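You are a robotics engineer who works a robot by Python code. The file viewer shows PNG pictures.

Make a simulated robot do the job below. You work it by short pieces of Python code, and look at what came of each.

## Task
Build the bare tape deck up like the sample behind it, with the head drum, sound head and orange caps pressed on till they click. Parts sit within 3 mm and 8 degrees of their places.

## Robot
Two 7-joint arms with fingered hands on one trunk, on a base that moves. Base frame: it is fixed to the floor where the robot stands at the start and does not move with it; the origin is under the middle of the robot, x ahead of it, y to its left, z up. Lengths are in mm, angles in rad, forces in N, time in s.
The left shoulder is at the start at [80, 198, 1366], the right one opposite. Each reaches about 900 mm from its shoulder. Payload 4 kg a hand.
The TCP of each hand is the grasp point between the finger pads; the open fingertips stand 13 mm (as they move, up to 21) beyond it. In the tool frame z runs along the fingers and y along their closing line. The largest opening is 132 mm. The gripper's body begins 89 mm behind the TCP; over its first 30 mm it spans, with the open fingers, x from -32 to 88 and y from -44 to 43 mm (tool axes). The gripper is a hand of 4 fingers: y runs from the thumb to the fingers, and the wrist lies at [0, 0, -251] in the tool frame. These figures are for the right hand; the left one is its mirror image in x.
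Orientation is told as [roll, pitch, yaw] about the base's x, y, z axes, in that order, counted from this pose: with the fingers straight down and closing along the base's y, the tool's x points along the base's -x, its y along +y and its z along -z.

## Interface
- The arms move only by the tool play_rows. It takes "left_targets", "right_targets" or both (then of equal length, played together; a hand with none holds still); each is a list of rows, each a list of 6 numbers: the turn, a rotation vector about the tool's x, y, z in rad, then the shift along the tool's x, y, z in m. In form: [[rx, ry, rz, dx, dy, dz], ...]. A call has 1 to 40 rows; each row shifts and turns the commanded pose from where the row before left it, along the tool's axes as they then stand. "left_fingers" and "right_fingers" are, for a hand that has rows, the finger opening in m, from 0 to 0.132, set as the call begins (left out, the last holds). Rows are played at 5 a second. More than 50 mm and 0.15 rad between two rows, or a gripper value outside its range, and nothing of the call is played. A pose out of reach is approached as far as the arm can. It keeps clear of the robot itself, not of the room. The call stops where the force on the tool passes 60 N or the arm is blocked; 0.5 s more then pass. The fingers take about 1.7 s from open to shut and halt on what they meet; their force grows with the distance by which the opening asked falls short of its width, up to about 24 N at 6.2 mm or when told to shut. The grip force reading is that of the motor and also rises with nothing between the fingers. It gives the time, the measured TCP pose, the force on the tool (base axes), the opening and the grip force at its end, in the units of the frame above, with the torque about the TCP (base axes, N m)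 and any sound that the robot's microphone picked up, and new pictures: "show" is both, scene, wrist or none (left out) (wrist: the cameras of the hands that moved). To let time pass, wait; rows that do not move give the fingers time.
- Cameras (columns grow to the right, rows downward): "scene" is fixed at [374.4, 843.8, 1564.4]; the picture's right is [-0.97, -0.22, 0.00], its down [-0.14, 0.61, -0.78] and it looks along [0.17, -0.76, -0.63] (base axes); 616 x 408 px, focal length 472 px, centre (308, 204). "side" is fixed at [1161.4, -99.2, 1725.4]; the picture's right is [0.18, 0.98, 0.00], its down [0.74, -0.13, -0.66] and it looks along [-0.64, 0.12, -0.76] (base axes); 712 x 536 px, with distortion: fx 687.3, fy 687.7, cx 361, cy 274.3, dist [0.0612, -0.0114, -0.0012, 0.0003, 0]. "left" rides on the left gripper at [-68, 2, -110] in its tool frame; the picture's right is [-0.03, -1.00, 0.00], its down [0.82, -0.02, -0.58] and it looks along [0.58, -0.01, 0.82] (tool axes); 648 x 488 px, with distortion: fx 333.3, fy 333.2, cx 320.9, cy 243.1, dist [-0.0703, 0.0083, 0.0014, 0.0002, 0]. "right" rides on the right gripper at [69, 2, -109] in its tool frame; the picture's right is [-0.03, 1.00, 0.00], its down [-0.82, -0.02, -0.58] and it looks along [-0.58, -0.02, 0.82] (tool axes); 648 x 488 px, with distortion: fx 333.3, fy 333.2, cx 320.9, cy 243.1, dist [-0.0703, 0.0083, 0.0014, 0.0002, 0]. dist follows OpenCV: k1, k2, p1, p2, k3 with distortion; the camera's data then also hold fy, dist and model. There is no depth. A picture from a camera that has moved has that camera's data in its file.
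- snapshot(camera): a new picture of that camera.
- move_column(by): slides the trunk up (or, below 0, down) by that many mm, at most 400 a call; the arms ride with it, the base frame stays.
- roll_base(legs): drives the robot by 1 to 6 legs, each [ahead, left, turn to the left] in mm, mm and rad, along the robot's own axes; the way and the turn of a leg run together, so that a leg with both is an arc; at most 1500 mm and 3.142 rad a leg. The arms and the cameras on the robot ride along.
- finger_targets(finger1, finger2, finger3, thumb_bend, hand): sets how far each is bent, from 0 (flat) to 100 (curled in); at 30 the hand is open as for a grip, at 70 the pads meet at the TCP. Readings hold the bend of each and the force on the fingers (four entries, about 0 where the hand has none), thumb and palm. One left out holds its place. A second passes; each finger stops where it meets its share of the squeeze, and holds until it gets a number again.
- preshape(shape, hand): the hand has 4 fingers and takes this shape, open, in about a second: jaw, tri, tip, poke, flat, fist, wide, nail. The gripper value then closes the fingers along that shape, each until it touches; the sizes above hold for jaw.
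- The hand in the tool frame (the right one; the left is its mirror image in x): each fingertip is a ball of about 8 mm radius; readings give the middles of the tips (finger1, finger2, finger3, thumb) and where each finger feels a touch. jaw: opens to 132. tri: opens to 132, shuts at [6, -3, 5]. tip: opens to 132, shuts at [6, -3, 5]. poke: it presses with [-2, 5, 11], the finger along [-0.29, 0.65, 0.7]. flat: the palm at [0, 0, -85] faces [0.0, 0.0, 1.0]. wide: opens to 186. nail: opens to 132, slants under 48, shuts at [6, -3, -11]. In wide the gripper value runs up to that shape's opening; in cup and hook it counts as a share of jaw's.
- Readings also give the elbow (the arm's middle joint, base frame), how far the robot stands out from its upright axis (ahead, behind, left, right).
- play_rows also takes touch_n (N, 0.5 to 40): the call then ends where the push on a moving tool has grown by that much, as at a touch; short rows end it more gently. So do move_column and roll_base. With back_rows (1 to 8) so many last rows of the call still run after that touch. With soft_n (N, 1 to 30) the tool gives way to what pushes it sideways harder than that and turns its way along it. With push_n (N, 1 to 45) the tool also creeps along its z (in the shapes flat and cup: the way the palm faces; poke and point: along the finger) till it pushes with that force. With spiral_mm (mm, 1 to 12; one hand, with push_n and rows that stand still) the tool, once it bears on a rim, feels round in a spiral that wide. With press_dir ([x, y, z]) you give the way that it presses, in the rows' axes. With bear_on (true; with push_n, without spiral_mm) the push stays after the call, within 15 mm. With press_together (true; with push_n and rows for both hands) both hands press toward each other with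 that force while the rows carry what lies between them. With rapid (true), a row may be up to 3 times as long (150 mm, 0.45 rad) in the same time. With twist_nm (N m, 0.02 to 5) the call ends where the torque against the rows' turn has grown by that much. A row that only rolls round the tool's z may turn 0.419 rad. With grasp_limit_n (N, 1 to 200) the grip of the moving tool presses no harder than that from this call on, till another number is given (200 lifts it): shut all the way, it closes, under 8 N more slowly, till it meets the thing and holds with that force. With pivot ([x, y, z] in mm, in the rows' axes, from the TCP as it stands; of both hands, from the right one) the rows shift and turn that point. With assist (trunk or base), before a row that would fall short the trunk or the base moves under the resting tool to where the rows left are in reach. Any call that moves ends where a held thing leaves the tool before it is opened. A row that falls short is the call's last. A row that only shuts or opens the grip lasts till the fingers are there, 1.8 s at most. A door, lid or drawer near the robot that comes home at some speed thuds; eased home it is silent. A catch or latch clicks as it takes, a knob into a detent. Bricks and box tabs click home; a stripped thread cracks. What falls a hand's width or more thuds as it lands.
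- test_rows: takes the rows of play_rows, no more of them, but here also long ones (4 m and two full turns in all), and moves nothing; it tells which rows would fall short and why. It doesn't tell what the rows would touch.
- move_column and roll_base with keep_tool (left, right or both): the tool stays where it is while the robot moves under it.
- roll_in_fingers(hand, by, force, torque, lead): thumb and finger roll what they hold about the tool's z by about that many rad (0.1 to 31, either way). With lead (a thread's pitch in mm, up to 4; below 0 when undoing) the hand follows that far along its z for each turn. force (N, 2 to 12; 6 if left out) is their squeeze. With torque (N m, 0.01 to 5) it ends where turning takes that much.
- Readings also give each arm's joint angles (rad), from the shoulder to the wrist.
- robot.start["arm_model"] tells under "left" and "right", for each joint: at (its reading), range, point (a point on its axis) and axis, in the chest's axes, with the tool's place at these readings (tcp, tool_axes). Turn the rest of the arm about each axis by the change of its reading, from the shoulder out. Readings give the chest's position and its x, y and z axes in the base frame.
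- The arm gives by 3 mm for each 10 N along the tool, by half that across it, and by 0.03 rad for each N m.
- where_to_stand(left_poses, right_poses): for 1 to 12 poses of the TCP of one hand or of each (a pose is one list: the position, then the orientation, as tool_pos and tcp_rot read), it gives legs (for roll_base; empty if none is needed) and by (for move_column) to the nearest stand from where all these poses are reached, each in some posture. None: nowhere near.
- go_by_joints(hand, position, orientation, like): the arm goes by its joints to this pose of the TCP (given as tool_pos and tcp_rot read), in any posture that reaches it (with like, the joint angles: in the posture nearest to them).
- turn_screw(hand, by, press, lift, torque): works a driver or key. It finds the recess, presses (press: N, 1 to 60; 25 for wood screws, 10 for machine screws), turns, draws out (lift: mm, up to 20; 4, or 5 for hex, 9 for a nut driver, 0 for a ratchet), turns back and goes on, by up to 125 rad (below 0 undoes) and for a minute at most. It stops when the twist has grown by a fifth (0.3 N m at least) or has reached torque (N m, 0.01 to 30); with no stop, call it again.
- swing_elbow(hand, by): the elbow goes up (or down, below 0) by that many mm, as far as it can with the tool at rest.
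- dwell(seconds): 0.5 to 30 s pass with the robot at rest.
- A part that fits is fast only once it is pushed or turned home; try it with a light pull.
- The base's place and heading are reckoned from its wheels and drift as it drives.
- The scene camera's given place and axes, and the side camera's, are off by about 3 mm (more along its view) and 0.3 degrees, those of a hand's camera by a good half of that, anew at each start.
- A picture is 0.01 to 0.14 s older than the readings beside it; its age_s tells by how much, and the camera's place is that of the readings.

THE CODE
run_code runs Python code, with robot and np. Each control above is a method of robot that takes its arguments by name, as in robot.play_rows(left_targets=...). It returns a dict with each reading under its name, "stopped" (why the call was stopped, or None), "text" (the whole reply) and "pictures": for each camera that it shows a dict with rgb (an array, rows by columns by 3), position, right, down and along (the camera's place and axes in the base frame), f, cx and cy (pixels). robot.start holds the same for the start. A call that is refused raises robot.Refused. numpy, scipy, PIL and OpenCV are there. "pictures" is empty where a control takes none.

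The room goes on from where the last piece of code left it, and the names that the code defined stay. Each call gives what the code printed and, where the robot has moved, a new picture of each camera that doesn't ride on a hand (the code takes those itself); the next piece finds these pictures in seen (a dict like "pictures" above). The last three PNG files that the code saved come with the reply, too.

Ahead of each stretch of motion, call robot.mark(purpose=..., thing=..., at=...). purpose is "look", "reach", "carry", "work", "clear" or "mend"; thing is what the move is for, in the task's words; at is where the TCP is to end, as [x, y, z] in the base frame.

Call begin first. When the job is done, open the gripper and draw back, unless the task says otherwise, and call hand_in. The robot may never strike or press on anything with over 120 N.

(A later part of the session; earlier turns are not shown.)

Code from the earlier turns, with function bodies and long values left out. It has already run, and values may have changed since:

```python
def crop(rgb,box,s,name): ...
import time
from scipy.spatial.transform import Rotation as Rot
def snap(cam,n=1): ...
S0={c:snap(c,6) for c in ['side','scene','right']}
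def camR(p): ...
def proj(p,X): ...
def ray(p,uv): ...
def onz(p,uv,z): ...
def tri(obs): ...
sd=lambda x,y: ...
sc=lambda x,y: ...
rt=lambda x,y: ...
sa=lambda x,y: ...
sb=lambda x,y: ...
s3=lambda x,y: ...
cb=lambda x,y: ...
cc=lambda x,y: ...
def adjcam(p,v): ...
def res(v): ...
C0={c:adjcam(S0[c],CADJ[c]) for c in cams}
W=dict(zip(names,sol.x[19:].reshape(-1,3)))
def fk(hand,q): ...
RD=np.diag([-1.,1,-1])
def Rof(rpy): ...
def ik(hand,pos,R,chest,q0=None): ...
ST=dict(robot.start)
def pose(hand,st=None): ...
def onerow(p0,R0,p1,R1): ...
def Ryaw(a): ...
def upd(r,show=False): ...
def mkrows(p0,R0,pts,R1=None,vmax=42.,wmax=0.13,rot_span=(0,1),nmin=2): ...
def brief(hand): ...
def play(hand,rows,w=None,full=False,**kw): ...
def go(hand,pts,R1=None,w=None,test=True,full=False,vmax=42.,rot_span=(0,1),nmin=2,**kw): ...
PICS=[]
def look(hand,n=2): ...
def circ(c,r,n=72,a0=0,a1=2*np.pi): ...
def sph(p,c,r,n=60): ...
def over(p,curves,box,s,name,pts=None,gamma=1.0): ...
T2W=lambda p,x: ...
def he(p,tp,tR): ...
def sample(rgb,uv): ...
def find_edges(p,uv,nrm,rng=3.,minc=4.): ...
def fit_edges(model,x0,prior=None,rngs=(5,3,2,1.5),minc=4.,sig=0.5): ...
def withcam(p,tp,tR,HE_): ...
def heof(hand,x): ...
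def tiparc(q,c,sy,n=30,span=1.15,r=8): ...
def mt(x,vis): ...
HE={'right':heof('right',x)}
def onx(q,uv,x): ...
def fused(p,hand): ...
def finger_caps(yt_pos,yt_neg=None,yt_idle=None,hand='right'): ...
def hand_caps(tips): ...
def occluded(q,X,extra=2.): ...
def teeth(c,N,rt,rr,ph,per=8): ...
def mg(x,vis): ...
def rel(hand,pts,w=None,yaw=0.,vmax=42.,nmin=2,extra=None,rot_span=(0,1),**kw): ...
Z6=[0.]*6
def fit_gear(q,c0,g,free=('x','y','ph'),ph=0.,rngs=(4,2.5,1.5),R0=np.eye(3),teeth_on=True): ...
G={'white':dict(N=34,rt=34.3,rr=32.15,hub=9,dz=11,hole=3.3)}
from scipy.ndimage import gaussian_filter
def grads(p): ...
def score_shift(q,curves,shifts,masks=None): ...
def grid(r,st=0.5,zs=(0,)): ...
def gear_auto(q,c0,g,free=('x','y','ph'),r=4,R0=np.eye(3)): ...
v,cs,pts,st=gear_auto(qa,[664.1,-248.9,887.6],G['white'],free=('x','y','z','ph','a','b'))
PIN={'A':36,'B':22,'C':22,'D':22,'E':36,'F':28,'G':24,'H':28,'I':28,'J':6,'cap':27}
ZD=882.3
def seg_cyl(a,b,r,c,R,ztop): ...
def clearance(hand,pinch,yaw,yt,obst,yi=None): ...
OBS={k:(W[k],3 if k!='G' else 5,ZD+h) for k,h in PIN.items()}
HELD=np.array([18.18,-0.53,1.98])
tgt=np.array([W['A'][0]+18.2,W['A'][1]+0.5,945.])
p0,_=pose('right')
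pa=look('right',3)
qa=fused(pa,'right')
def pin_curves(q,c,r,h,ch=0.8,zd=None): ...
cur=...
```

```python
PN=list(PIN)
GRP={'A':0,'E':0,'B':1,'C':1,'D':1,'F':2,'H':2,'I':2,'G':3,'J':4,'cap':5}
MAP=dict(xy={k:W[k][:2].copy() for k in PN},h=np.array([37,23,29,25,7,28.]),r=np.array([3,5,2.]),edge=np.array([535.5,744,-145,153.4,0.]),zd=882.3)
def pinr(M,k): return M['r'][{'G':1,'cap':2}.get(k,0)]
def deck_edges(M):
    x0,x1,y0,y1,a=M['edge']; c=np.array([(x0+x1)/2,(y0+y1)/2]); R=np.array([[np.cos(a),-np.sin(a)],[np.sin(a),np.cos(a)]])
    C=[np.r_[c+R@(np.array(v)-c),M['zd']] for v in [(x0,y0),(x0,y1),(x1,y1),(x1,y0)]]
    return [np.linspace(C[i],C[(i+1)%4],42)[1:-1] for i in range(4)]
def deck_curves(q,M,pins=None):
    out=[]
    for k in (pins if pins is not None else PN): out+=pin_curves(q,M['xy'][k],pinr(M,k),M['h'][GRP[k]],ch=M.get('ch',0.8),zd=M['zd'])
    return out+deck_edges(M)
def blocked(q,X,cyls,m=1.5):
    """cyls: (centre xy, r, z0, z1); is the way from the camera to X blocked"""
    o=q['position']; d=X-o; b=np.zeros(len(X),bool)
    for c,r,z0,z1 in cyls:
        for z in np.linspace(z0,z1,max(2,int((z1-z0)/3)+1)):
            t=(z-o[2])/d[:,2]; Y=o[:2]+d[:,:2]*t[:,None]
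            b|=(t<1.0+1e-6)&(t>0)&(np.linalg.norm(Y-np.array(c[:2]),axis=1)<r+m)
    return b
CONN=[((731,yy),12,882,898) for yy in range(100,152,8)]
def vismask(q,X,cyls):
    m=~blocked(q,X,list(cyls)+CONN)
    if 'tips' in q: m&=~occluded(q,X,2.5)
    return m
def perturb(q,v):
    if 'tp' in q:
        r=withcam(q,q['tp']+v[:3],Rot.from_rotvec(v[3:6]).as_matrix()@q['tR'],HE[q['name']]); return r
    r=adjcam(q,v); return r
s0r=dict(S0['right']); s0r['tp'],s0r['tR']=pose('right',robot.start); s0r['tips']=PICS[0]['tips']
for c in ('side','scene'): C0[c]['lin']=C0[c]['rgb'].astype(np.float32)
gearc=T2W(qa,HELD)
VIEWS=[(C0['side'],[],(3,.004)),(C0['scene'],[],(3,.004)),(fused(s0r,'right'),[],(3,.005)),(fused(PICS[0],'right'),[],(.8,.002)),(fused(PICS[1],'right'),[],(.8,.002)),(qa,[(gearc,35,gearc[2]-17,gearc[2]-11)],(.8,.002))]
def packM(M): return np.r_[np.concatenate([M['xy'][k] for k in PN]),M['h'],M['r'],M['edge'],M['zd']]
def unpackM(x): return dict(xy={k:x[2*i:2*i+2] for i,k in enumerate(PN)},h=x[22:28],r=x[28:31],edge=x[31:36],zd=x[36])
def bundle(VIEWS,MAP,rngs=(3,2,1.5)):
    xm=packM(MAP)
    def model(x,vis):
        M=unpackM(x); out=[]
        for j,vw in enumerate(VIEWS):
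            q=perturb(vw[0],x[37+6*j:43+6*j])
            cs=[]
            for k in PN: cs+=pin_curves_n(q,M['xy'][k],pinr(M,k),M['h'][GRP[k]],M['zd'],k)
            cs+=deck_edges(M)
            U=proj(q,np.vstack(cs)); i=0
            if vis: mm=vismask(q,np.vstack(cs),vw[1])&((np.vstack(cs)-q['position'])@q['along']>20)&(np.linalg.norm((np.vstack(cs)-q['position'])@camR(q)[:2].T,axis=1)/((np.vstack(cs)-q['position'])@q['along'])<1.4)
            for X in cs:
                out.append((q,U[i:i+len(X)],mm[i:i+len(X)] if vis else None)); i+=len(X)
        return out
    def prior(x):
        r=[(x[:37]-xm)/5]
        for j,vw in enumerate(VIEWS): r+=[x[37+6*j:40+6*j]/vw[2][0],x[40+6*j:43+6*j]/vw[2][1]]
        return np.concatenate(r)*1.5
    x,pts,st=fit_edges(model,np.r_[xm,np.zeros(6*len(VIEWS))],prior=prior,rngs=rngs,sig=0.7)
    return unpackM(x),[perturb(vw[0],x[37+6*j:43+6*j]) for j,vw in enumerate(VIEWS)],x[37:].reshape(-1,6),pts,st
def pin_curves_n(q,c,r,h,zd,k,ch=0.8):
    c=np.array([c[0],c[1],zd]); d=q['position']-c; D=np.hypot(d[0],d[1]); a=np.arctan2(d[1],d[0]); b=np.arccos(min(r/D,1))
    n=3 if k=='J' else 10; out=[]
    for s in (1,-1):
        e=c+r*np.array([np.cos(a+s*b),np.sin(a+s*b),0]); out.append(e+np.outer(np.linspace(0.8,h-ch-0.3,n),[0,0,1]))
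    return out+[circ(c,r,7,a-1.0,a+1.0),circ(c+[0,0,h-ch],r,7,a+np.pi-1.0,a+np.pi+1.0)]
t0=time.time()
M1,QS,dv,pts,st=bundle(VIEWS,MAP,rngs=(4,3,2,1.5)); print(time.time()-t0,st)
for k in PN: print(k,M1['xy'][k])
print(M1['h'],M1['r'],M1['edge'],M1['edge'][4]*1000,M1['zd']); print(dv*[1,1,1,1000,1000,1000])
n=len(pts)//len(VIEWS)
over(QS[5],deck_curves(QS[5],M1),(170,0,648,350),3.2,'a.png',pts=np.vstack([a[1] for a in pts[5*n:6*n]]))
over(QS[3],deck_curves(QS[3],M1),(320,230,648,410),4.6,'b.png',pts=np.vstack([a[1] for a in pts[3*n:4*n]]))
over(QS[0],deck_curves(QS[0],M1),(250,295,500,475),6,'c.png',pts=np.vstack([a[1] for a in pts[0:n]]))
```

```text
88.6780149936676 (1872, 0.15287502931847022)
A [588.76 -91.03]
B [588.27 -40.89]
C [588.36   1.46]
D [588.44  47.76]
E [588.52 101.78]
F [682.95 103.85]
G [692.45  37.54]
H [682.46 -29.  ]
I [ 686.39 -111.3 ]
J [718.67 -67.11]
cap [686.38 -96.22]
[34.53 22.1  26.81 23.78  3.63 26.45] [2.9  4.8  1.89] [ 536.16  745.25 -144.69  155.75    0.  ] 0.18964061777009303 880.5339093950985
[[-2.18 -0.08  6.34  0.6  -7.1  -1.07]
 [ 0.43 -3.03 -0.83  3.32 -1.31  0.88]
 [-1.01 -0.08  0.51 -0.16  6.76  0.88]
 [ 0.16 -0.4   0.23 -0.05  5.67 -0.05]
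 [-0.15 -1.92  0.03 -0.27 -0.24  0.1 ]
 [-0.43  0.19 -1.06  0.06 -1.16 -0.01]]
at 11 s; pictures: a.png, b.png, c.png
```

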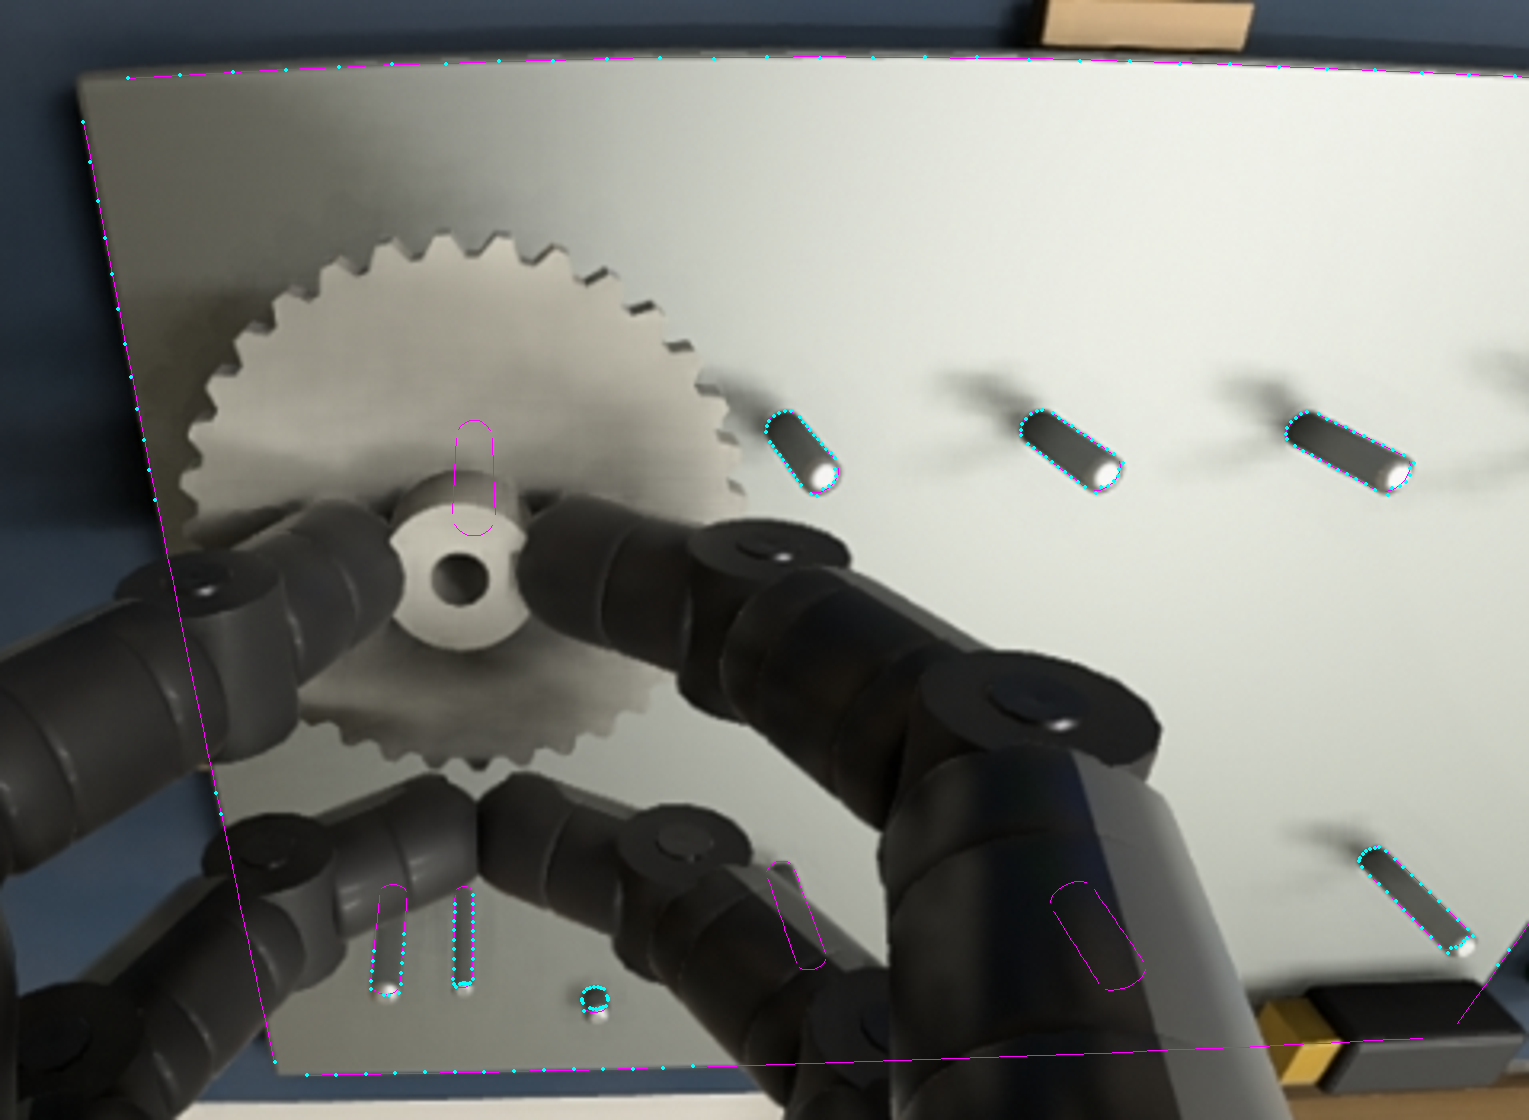

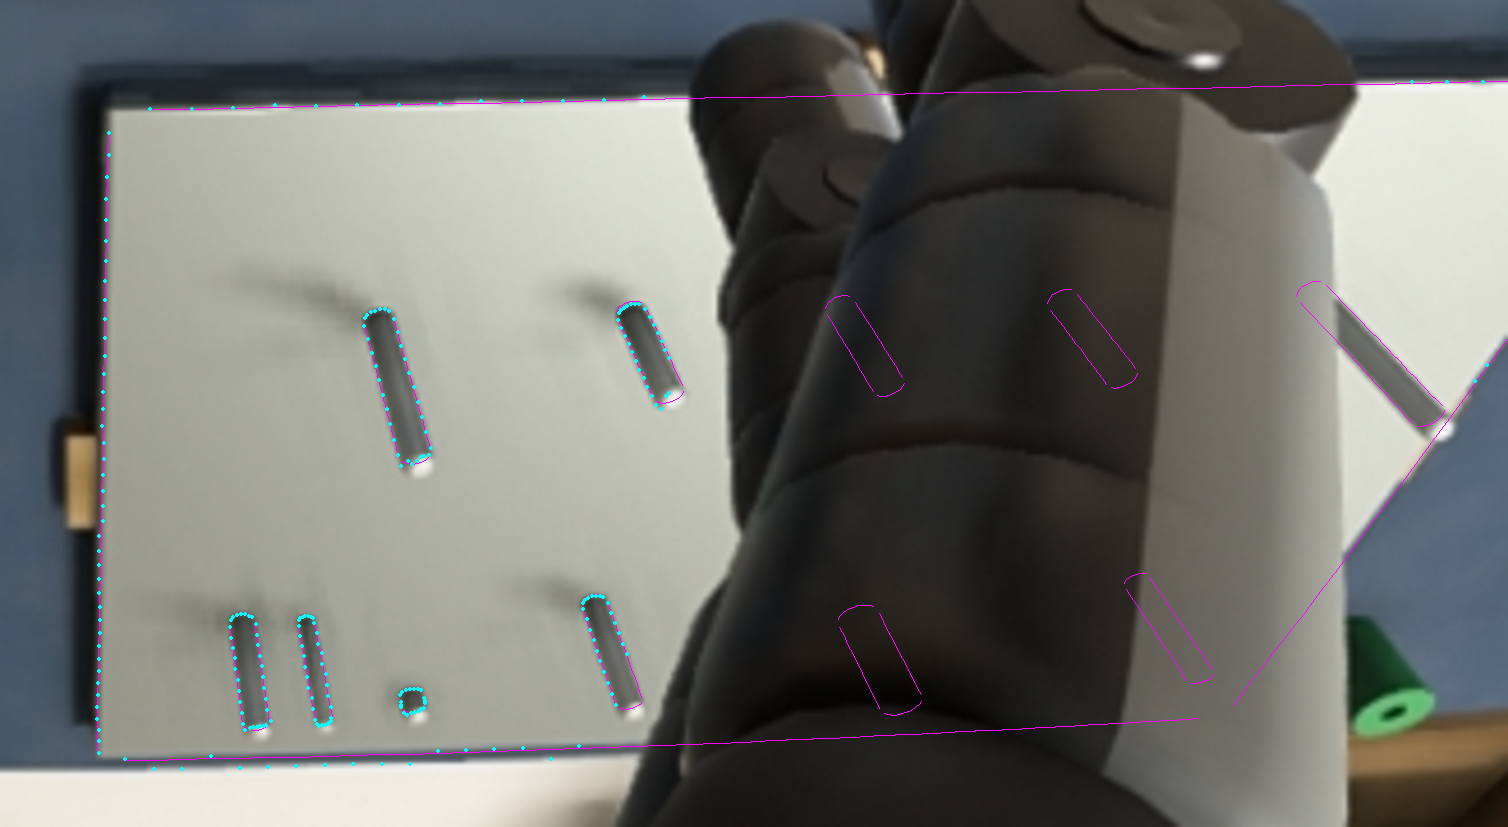

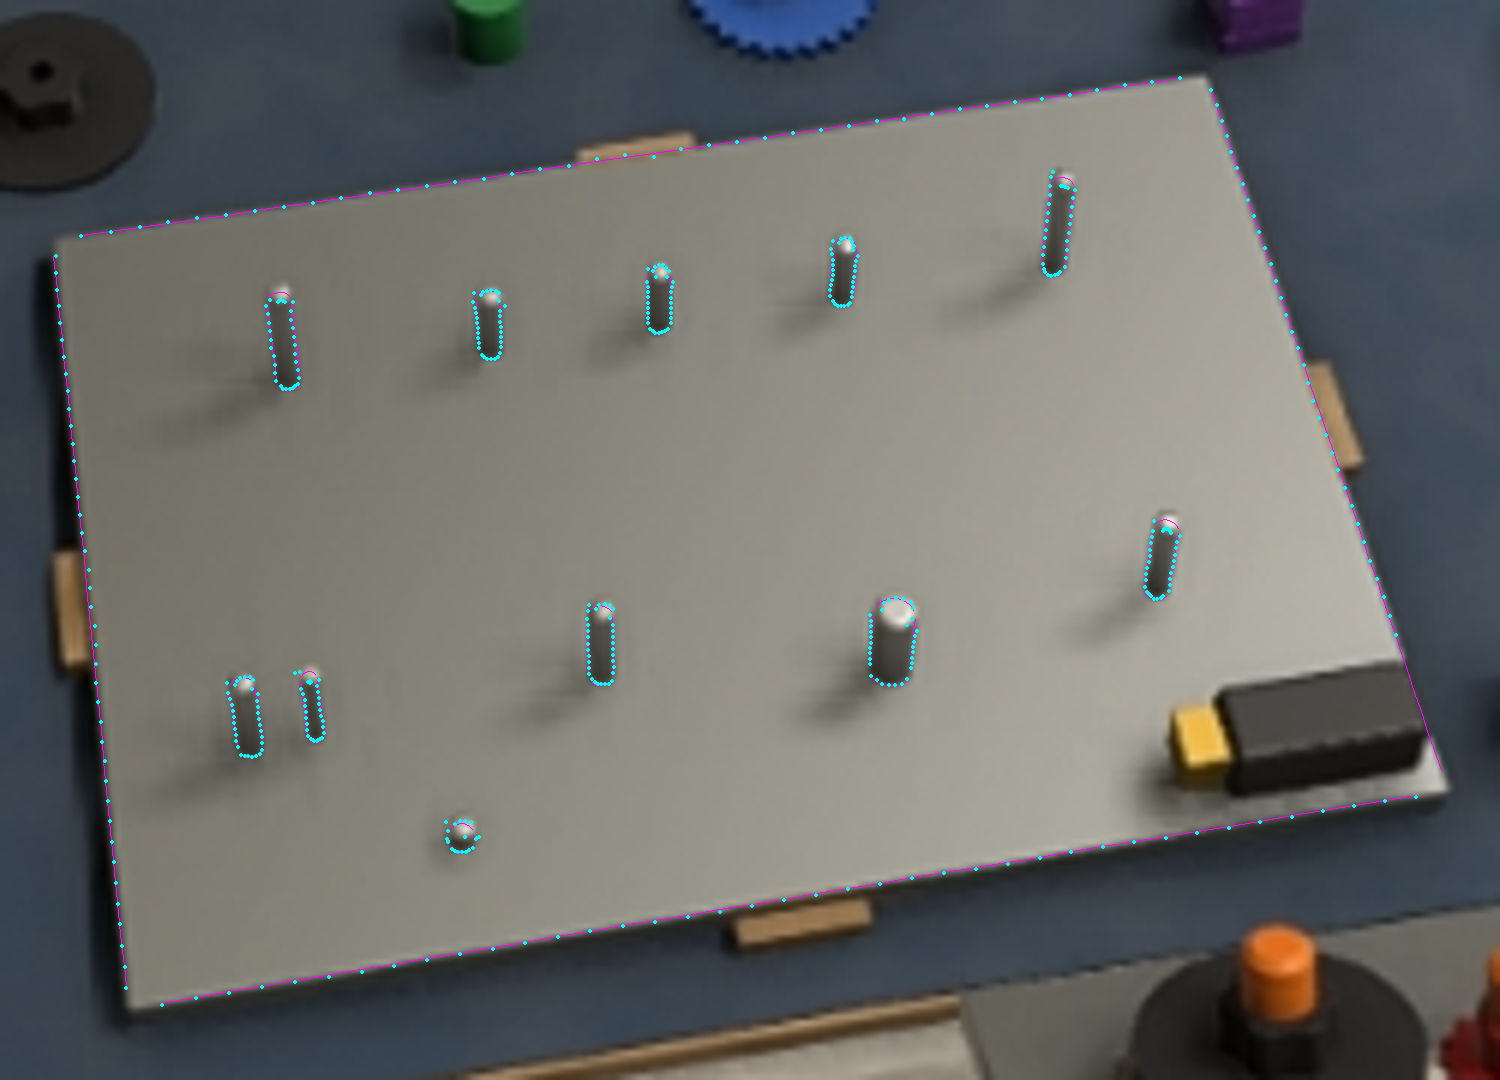

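```python
HH=np.array([36.5,22.5,28.5,24.5,6.5,27.5])
def pin_curves_n(q,c,r,h,zd,k,ch=0.8):
    c=np.array([c[0],c[1],zd]); d=q['position']-c; D=np.hypot(d[0],d[1]); a=np.arctan2(d[1],d[0]); b=np.arccos(min(r/D,1))
    n=3 if k=='J' else 10; out=[]; h=HH[GRP[k]]
    for s in (1,-1):
        e=c+r*np.array([np.cos(a+s*b),np.sin(a+s*b),0]); out.append(e+np.outer(np.linspace(0.8,h-3,n),[0,0,1]))
    return out+[circ(c,r,9,a-1.1,a+1.1)]
MAP=M1; MAP['h']=HH
def infov(q,X):
    d=X-q['position']; z=d@q['along']
    return (z>20)&(np.linalg.norm(d@camR(q)[:2].T,axis=1)<1.4*z)
def localize(q,cyls=(),pins=None,extra=None,edges=True,rngs=(4,2.5,1.5),coarse=3,sp=1.0,sr=0.002):
    """refine the tool pose of a hand picture against the deck map"""
    M=MAP
    def curves(q):
        cs=[]
        for k in (PN if pins is None else pins): cs+=pin_curves_n(q,M['xy'][k],pinr(M,k),0,M['zd'],k)
        if edges: cs+=deck_edges(M)
        return cs
    cs=curves(q); ms=[vismask(q,X,cyls)&infov(q,X) for X in cs]
    if extra:
        for X,m in extra(q): cs.append(X); ms.append(m&infov(q,X))
    keep=[i for i,m in enumerate(ms) if m.sum()>=2]; cs=[cs[i] for i in keep]; ms=[ms[i] for i in keep]
    x0=np.zeros(6)
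    if coarse:
        sh=grid(coarse,0.5,zs=(-1.5,0,1.5)); sc=score_shift(q,cs,sh,ms); x0[:3]=-sh[sc.argmax()]
    XX=np.vstack(cs); ii=np.cumsum([0]+[len(c) for c in cs])
    def model(x,vis):
        r=perturb(q,x); U=proj(r,XX); return [(r,U[a:b],m) for a,b,m in zip(ii[:-1],ii[1:],ms)]
    x,pts,st=fit_edges(model,x0,prior=lambda x:np.r_[x[:3]/sp,x[3:]/sr],rngs=rngs,sig=0.8)
    r=perturb(q,x); r['cs']=cs; r['pts']=np.vstack([a[1] for a in pts])
    print('loc',x[:3],x[3:]*1000,st)
    return r
ql=localize(qa,[(gearc,35,gearc[2]-17,gearc[2]-11)])
v,cs,pts,st=gear_auto(ql,T2W(ql,HELD),G['white'],free=('x','y','z','ph','a','b'),r=1.5)
print(v,v[3:]*57.3,st,'in tool',(v[:3]-ql['tp'])@ql['tR'], 'tool',ql['tp'],Rot.from_matrix(ql['tR']@RD).as_rotvec()*1000)
print('pin - bore',MAP['xy']['A']-v[:2],'gap',v[2]-17-MAP['zd']-36.5)
over(ql,ql['cs']+cs,(170,0,648,350),3.2,'a.png',pts=np.vstack([ql['pts'],pts]))
```

```text
loc [-0.44  0.14 -1.12] [ 0.54 -1.05 -0.01] (215, 0.10994108346101741)
[585.88 -92.47 940.77   0.03   0.02   0.01] [1.59 1.28 0.4 ] (237, 0.18508981914229972) in tool [17.92 -0.95  2.64] tool [603.8  -91.55 943.44] [ 3.75 -1.86 -0.8 ]
pin - bore [2.88 1.44] gap 6.731975654717189
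at 11 s; pictures: a.png
```

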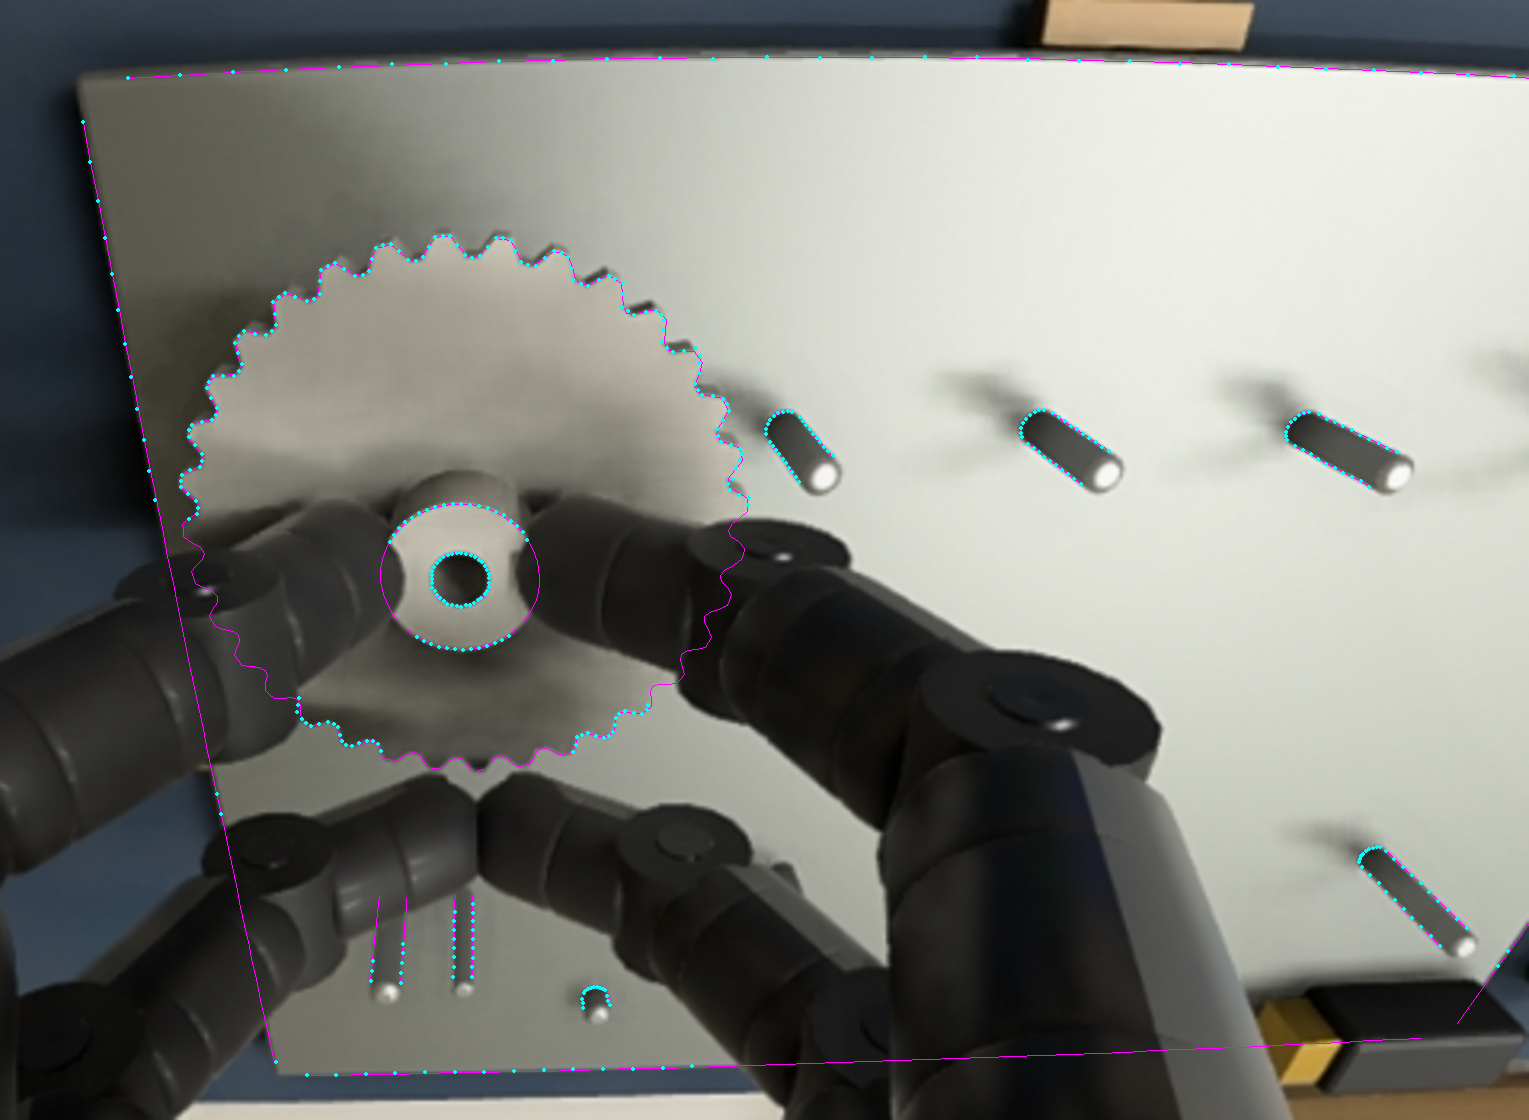

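```python
MAP['xy']['A'][0]=588.35
robot.mark(purpose='carry',thing='white gear',at=[606.4,-90.5,899.5])
rel('right',[[2.6,1.06,-4.2]],nmin=3)
def gear_check(hand,g,pin,held,H=17,cyls=(),name='a.png',extra=None,free=('x','y','z','ph','a','b'),pins=None):
    pa=look(hand,2); qa=fused(pa,hand); c=T2W(qa,held)
    ql=localize(qa,[(c,g['rt']+1,c[2]-H,c[2]-g['dz']),(c,g['hub'],c[2]-g['dz'],c[2])]+list(cyls),extra=extra,pins=pins)
    v,cs,pts,st=gear_auto(ql,T2W(ql,held),g,free=free,r=1.5)
    bot=v[:3]+Rot.from_rotvec([v[4],v[5],0]).apply([0,0,-H])
    print('part',v[:3],'ph,tilt deg',v[3:]*57.3,st,'in tool',(v[:3]-ql['tp'])@ql['tR'],'tool',ql['tp'])
    print('pin - bore(bottom)',MAP['xy'][pin]-bot[:2],'(top)',MAP['xy'][pin]-v[:2],'gap to pin top',bot[2]-MAP['zd']-HH[GRP[pin]],'to deck',bot[2]-MAP['zd'])
    over(ql,ql['cs']+cs,(0,0,648,400),2.2,name,pts=np.vstack([ql['pts'],pts]))
    return ql,v,bot
ql,v,bot=gear_check('right',G['white'],'A',[17.92,-0.95,2.64])
```

```text
right pos [607.0, -92.3, 940.6] rot [0.003, 0.001, -0.003] F [0.5, 0.0, 0.0] w 15.1 gf 9.2 stopped: None
  >> right joints allow a turn about the tool's z of: [2.443, -4.189]
loc [-1.45  1.21 -0.18] [ 0.82 -1.79  0.51] (217, 0.10343078539862482)
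part [587.81 -92.03 938.05] ph,tilt deg [1.54 1.28 0.49] (237, 0.18230377443964457) in tool [17.93 -0.95  2.62] tool [605.74 -91.12 940.67]
pin - bore(bottom) [0.68 0.61] (top) [0.54 0.99] gap to pin top 4.019707424033868 to deck 40.51970742403387
at 12 s; pictures: scene, side, a.png
```

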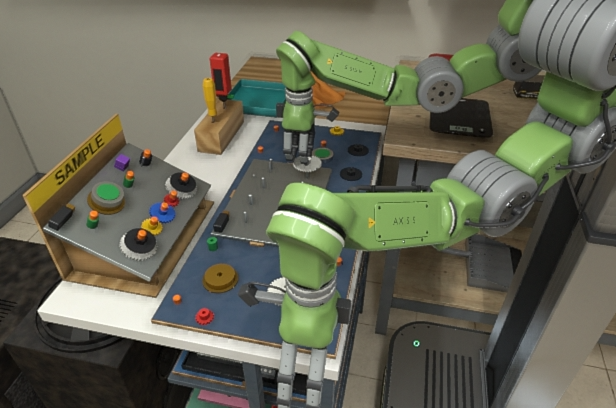

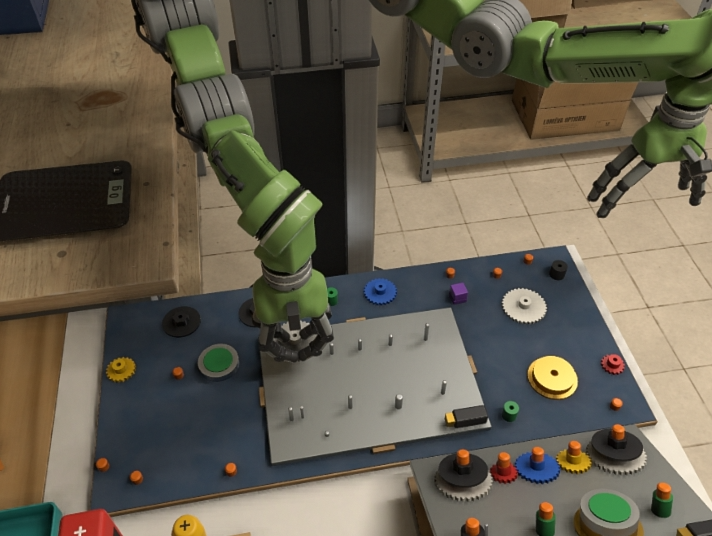

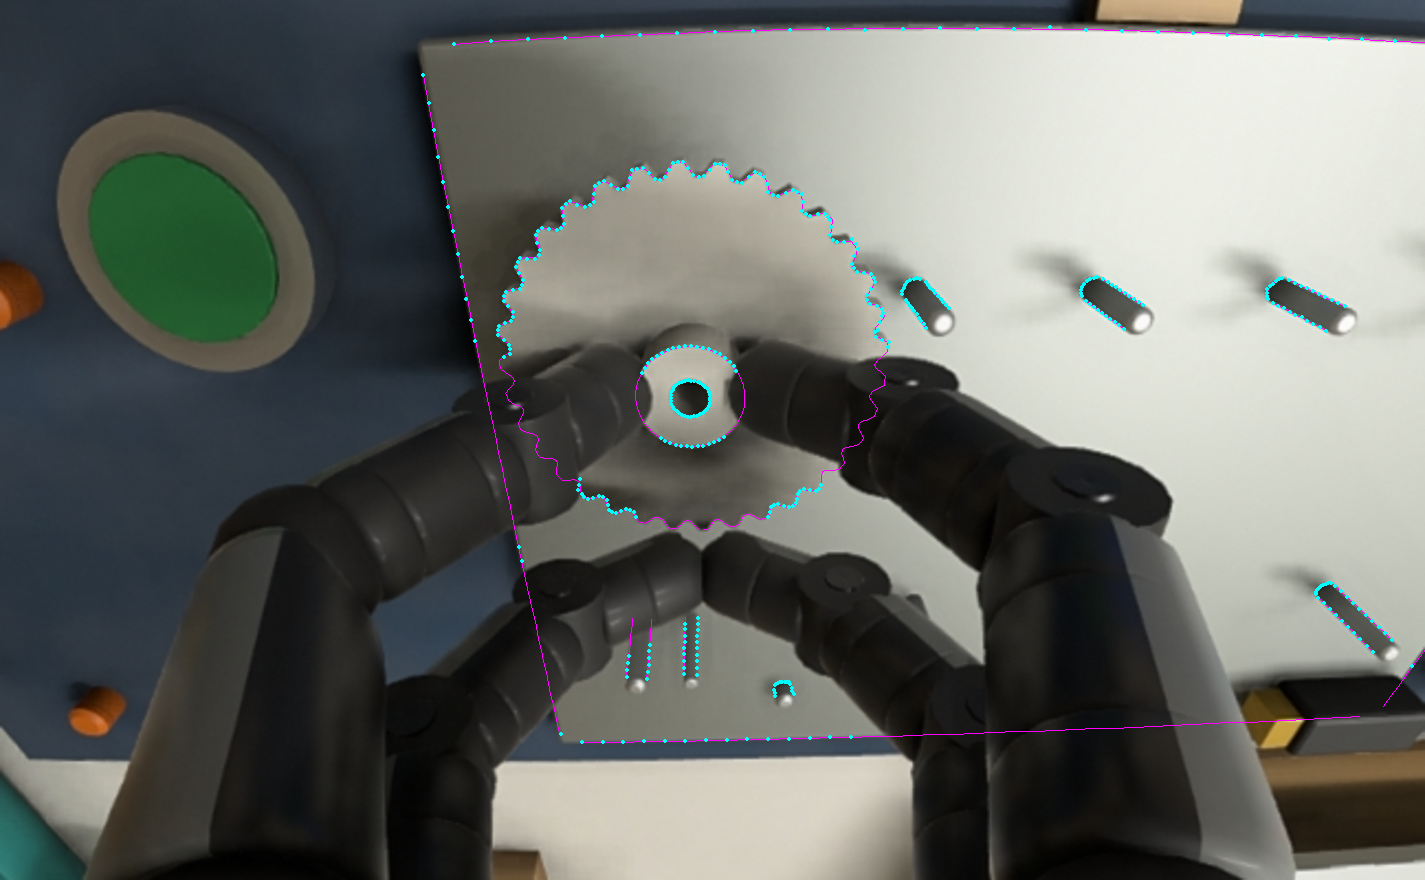

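```python
def downrows(hand,dxy,steps):
    p0,R0=pose(hand); rows=[]
    for i,s in enumerate(steps):
        d=np.array([0,0,-s],float)
        if i==0: d[:2]=dxy
        rows.append([0,0,0,*(R0.T@d/1000)])
    return rows
play('right',downrows('right',[0.45,0.45],[1.5,1.5,1.5,1.5,2,3,4,5,5,5,4,3,2,1.]),touch_n=4,full=True)
ql,v,bot=gear_check('right',G['white'],'A',[17.92,-0.95,2.64])
```

```text
time_s: 15.2
right_tool_pos: [606.5, -90.8, 901.1]
right_tcp_rot: [0.003, -0.001, -0.001]
right_contact_force: [0.0, -0.3, 0.3]
right_ft_torque: [-0.02, -0.02, -0.01]
right_width: 15.4
right_grasp_force: 9.7
right_shape: tip
right_bend: [67.0, 72.0, 72.0, 65.0]
right_finger forces: [6.8, 0.1, 0.0, 0.0, 7.0, 0.0]
right_fingertips: [[18.3, 12.9, 3.5], [-17.9, 6.0, 1.2], [-18.4, -5.9, 0.7], [17.6, -14.9, 4.1]]
right_touch: [[19.0, 7.2, 4.0], -, -, [18.4, -8.7, 3.9]]
right_joint angles: [-0.237, -0.016, 0.815, 1.035, 2.293, 2.316, 0.958]
right_elbow: [306.6, -164.0, 1108.3]
right joints allow a turn about the tool's z of: [2.094, -4.189]
trunk travel left (down, up): [-775.0, 65.0]
robot x, y, heading: [86.7, -0.1, -0.006]
stands out: [576.0, 275.0, 559.0, 278.0]
chest position: [92.3, 1.1, 1368.5]
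chest axes: [[1.0, -0.0005, -0.0019], [0.0005, 1.0, -0.0009], [0.0019, 0.0009, 1.0]]
loc [-0.54 -0.53 -1.03] [ 0.35 -0.41  0.16] (206, 0.15549489630784988)
part [587.92 -91.4  897.53] ph,tilt deg [2.22 0.92 0.  ] (235, 0.1951680053110712) in tool [17.97 -0.7   2.4 ] tool [605.89 -90.72 899.95]
pin - bore(bottom) [0.43 0.1 ] (top) [0.43 0.37] gap to pin top -36.50005015880754 to deck -5.015880753944657e-05
at 15 s; pictures: scene, side, a.png
```

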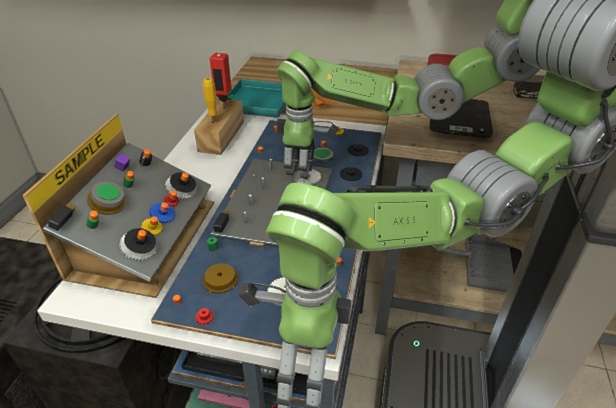

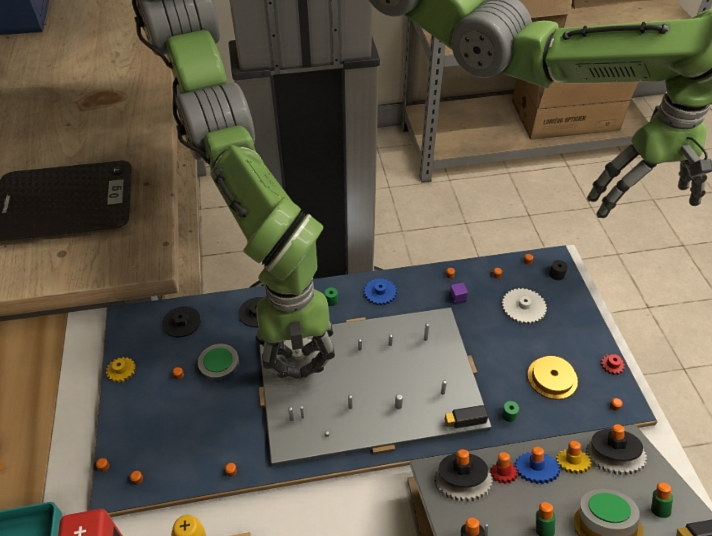

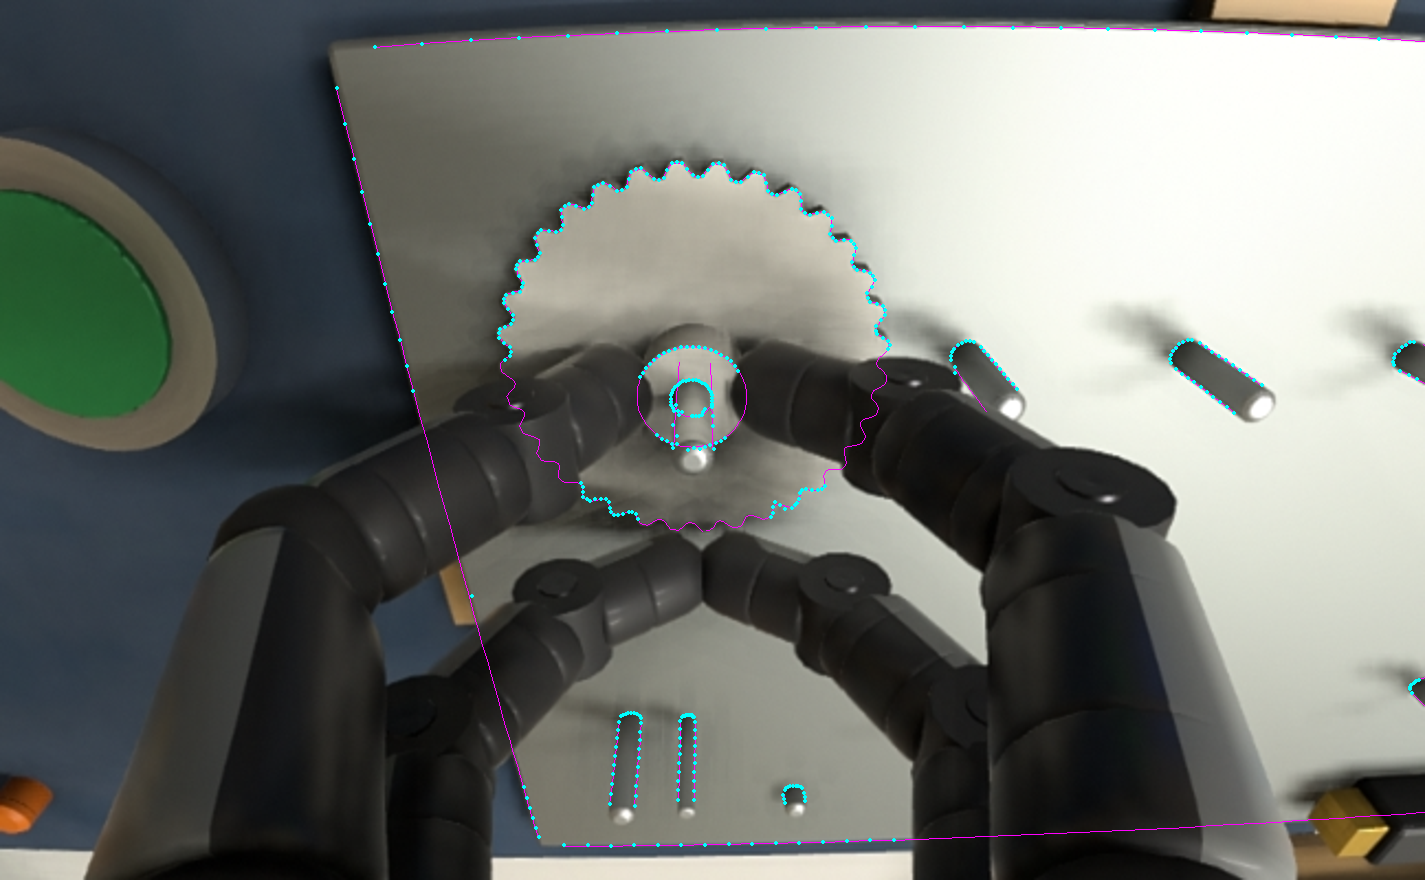

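```python
FA=((np.pi/2-v[3])*34/2/np.pi)%1; print('tooth phase A',FA)
CMD={'right':[ql['tp'].copy(),Rof([0.003,-0.001,-0.001])],'left':[np.array([453.2,475.5,985.5]),Rof([-0.001,0.002,-0.001])]}
def mpose(hand): return np.array(ST[hand+'_tool_pos'],float),Rof(ST[hand+'_tcp_rot'])
def pose(hand,st=None):
    if st is not None: return np.array(st[hand+'_tool_pos'],float),Rof(st[hand+'_tcp_rot'])
    return CMD[hand][0].copy(),CMD[hand][1].copy()
def look(hand,n=2):
    p=snap(hand,n); p['tp'],p['tR']=mpose(hand); p['cmd']=pose(hand); p['tips']=np.array(ST[hand+'_fingertips']); p['i']=len(PICS); PICS.append(p); return p
def integrate(hand,rows):
    p,R=pose(hand)
    for r in rows:
        p=p+R@np.array(r[3:])*1000; R=R@Rot.from_rotvec(r[:3]).as_matrix()
    CMD[hand]=[p,R]
_play=play
def play(hand,rows,w=None,full=False,**kw):
    r=_play(hand,rows,w,full,**kw)
    if r['stopped'] or 'push_n' in kw or 'touch' in r['text'].replace('_touch:',''):
        CMD[hand]=[mpose(hand)[0],mpose(hand)[1] if r['stopped'] and False else CMD[hand][1]]; print('  (commanded place reset to the reading)')
    else: integrate(hand,rows)
    print('  cmd',CMD[hand][0],'reading-cmd',mpose(hand)[0]-CMD[hand][0])
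    return r
def go(hand,pts,R1=None,w=None,test=True,full=False,vmax=42.,rot_span=(0,1),nmin=2,pre=0,**kw):
    p0,R0=pose(hand); rows=[Z6]*pre+mkrows(p0,R0,pts,R1,vmax=vmax,rot_span=rot_span,nmin=nmin)
    if test:
        tx=robot.test_rows(**{hand+'_targets':[[float(x) for x in r] for r in rows]})['text']
        if not tx.startswith('every'): print(tx); raise RuntimeError('short')
    return play(hand,rows,w,full,**kw)
def tcp_for(hand,pt,yaw,intool=None):
    intool=np.array([18. if hand=='right' else -18.,-0.5,2.5]) if intool is None else np.array(intool)
    return np.array(pt,float)-Ryaw(yaw)@intool
SH=np.array([0.9,1.1,-1.2])
yaw=np.radians(20)
tgt=tcp_for('right',W['blue']+SH+[0,0,30],yaw)
p0,_=pose('right')
robot.mark(purpose='clear',thing='white gear',at=list(p0+[0,0,40]))
rel('right',[[0,0,0.1]],w=27,nmin=1)
robot.mark(purpose='reach',thing='blue gear',at=list(tgt))
go('right',[p0+[0,0,25],p0+[-12,14,52],tgt+[18,-25,25],tgt],Ryaw(yaw),w=31,rot_span=(0.2,0.95),vmax=38)
pa=look('right'); qa=fused(pa,'right')
G['blue']=dict(N=26,rt=26.3,rr=24.15,hub=9,dz=11,hole=3.3)
v,cs,pts,st=gear_auto(qa,W['blue']+SH,G['blue'],free=('x','y','z','ph'))
print(v,st,qa['tp'],'in tool',(v[:3]-qa['tp'])@qa['tR'])
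over(qa,cs,(120,0,520,300),3.5,'a.png',pts=pts)
```

```text
tooth phase A 0.2905232932870607
right pos [606.5, -90.8, 901.3] rot [0.003, -0.001, -0.001] F [0.1, 0.6, 1.4] w 26.3 gf 0.1 stopped: None
  >> right joints allow a turn about the tool's z of: [2.094, -4.189]
  cmd [605.89 -90.72 900.05] reading-cmd [ 0.61 -0.08  1.25]
right pos [496.4, 61.2, 921.1] rot [-0.001, 0.001, 0.353] F [0.9, -0.2, 0.7] w 32.7 gf 0.0 stopped: None
  >> right joints allow a turn about the tool's z of: [2.269, -4.189]
  cmd [496.38  60.27 920.27] reading-cmd [0.02 0.93 0.83]
[479.74  54.57 888.19   0.12   0.     0.  ] (272, 0.11956449298127864) [497.1   61.03 921.64] in tool [18.48 -0.   33.48]
at 19 s; pictures: scene, side, a.png
```

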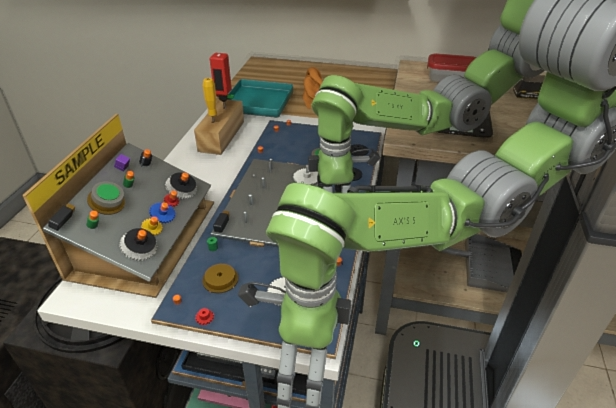

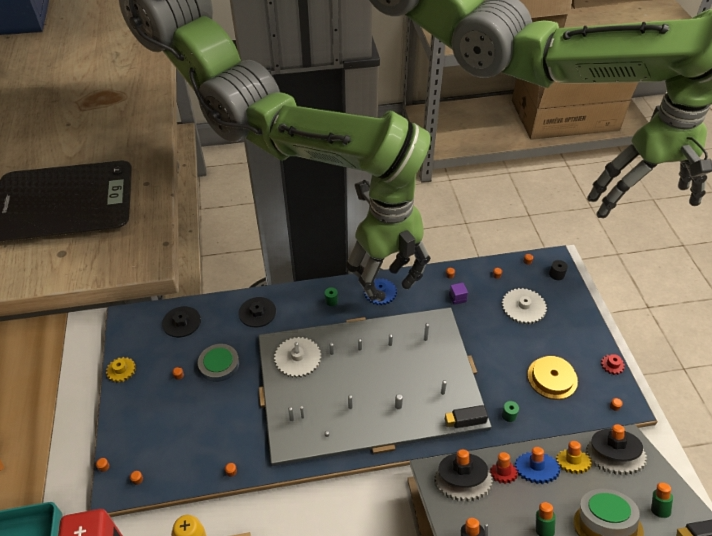

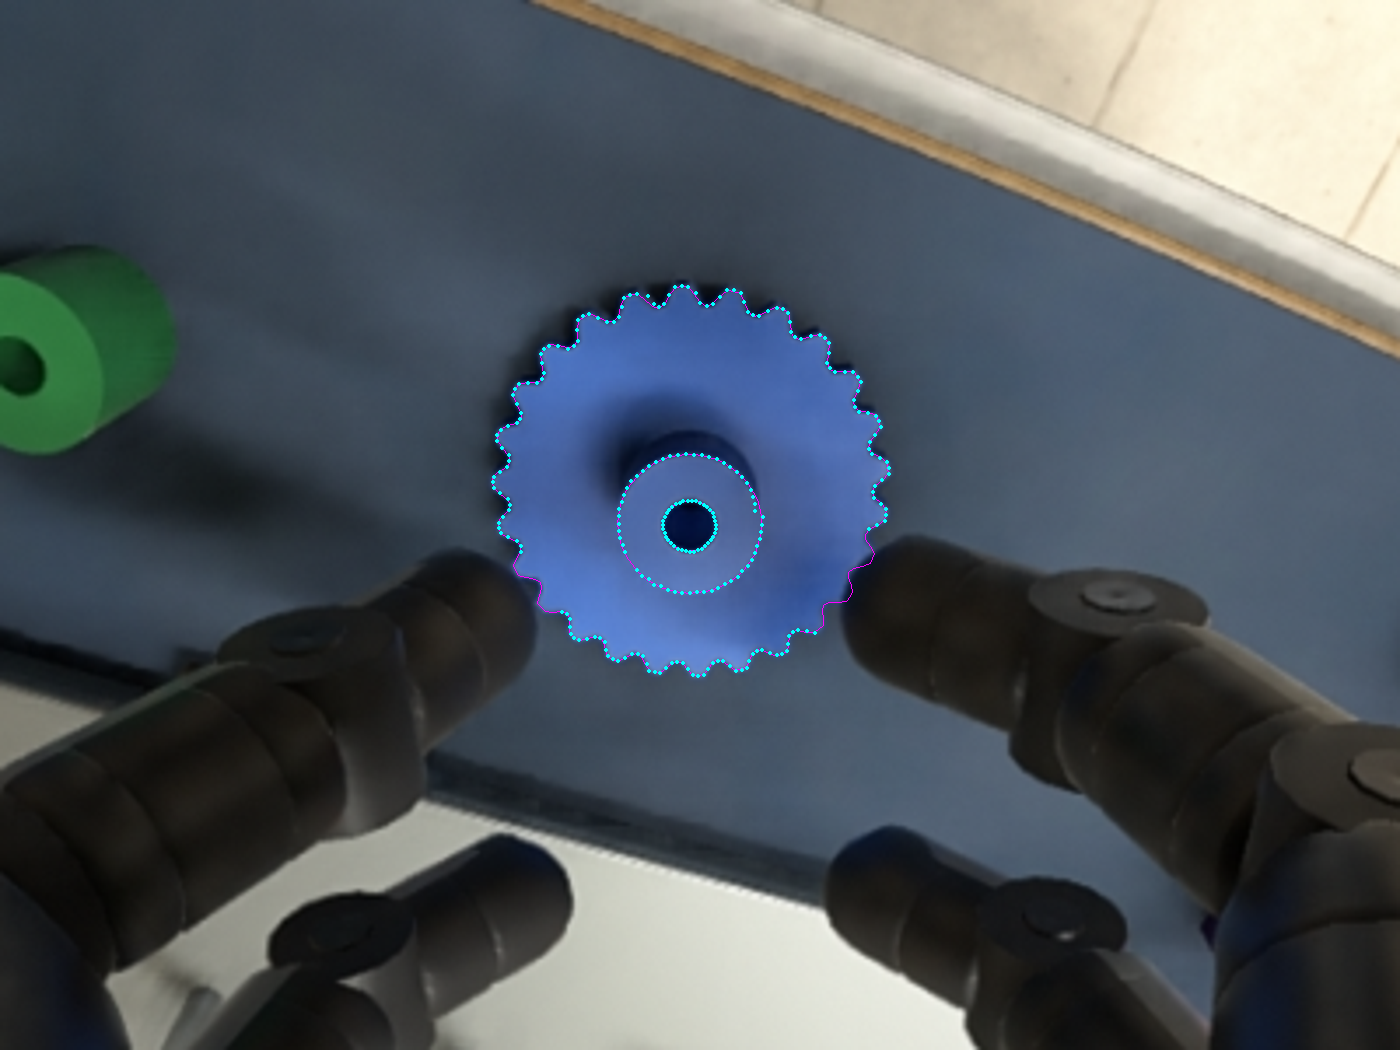

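```python
def toolmove(hand,d,w=None,vmax=14,nmin=2,lead=0.7,**kw):
    """shift along the tool's axes; the sideways part is done early"""
    p0,R0=pose(hand); d=np.array(d,float)
    pts=[p0+R0@(d*[0.9,0.9,0.5]),p0+R0@d] if abs(d[2])>6 else [p0+R0@d]
    return play(hand,mkrows(p0,R0,pts,None,vmax=vmax,nmin=nmin),w,**kw)
def intool(q,c): return (np.array(c[:3])-q['tp'])@q['tR']
def close(hand,w,dy=0.,n=4,**kw):
    r=play(hand,[[0,0,0,0,dy/1000,0]]+[Z6]*(n-1),w=w,**kw)
    print('  tips',ST[hand+'_fingertips'],'forces',ST[hand+'_finger forces'],'touch',r.get(hand+'_touch'))
    return r
it=intool(qa,v); d=it-[18,0,2.8]
robot.mark(purpose='reach',thing='blue gear',at=list(pose('right')[0]+pose('right')[1]@d))
toolmove('right',d)
pa=look('right'); qa=fused(pa,'right')
v,cs,pts,st=gear_auto(qa,T2W(qa,[18,0,2.8]),G['blue'],free=('x','y','z','ph'))
it=intool(qa,v); print(st,'in tool',it)
if abs(it[0]-18)<1.2 and abs(it[1])<2 and it[2]<4:
    close('right',10)
    pa=look('right'); qa=fused(pa,'right')
    v,cs,pts,st=gear_auto(qa,T2W(qa,[18,-0.5,2.8]),G['blue'],free=('x','y','z','ph','a','b'),r=2.5)
    it=intool(qa,v); print(st,'in tool',it,v[3:]*57.3)
over(qa,cs,(120,0,520,300),3.5,'a.png',pts=pts)
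```

```text
right pos [495.9, 59.6, 892.0] rot [0.001, 0.001, 0.352] F [0.5, 0.5, 1.5] w 32.7 gf 0.0 stopped: None
  >> right joints allow a turn about the tool's z of: [2.094, -4.189]
  cmd [495.94  60.11 889.59] reading-cmd [-0.04 -0.51  2.41]
(234, 0.12299602165628433) in tool [17.58 -0.36  2.99]
right pos [494.8, 60.2, 891.3] rot [-0.001, 0.001, 0.352] F [-0.5, 0.0, -0.1] w 16.7 gf 24.4 stopped: None
  >> right joints allow a turn about the tool's z of: [2.094, -4.189]
  cmd [495.94  60.11 889.59] reading-cmd [-1.14  0.09  1.71]
  tips [[18.3, 12.8, 2.6], [-17.8, 4.8, -0.3], [-17.7, -5.1, 0.6], [17.6, -13.5, 3.4]] forces [20.3, 0.1, 0.0, 0.1, 20.6, 0.0] touch [[18.9, 8.0, 3.4], None, None, [17.8, -8.0, 2.6]]
(206, 0.1471491782438758) in tool [17.26 -0.09  1.94] [8.68 0.21 0.44]
at 21 s; pictures: scene, side, a.png
```

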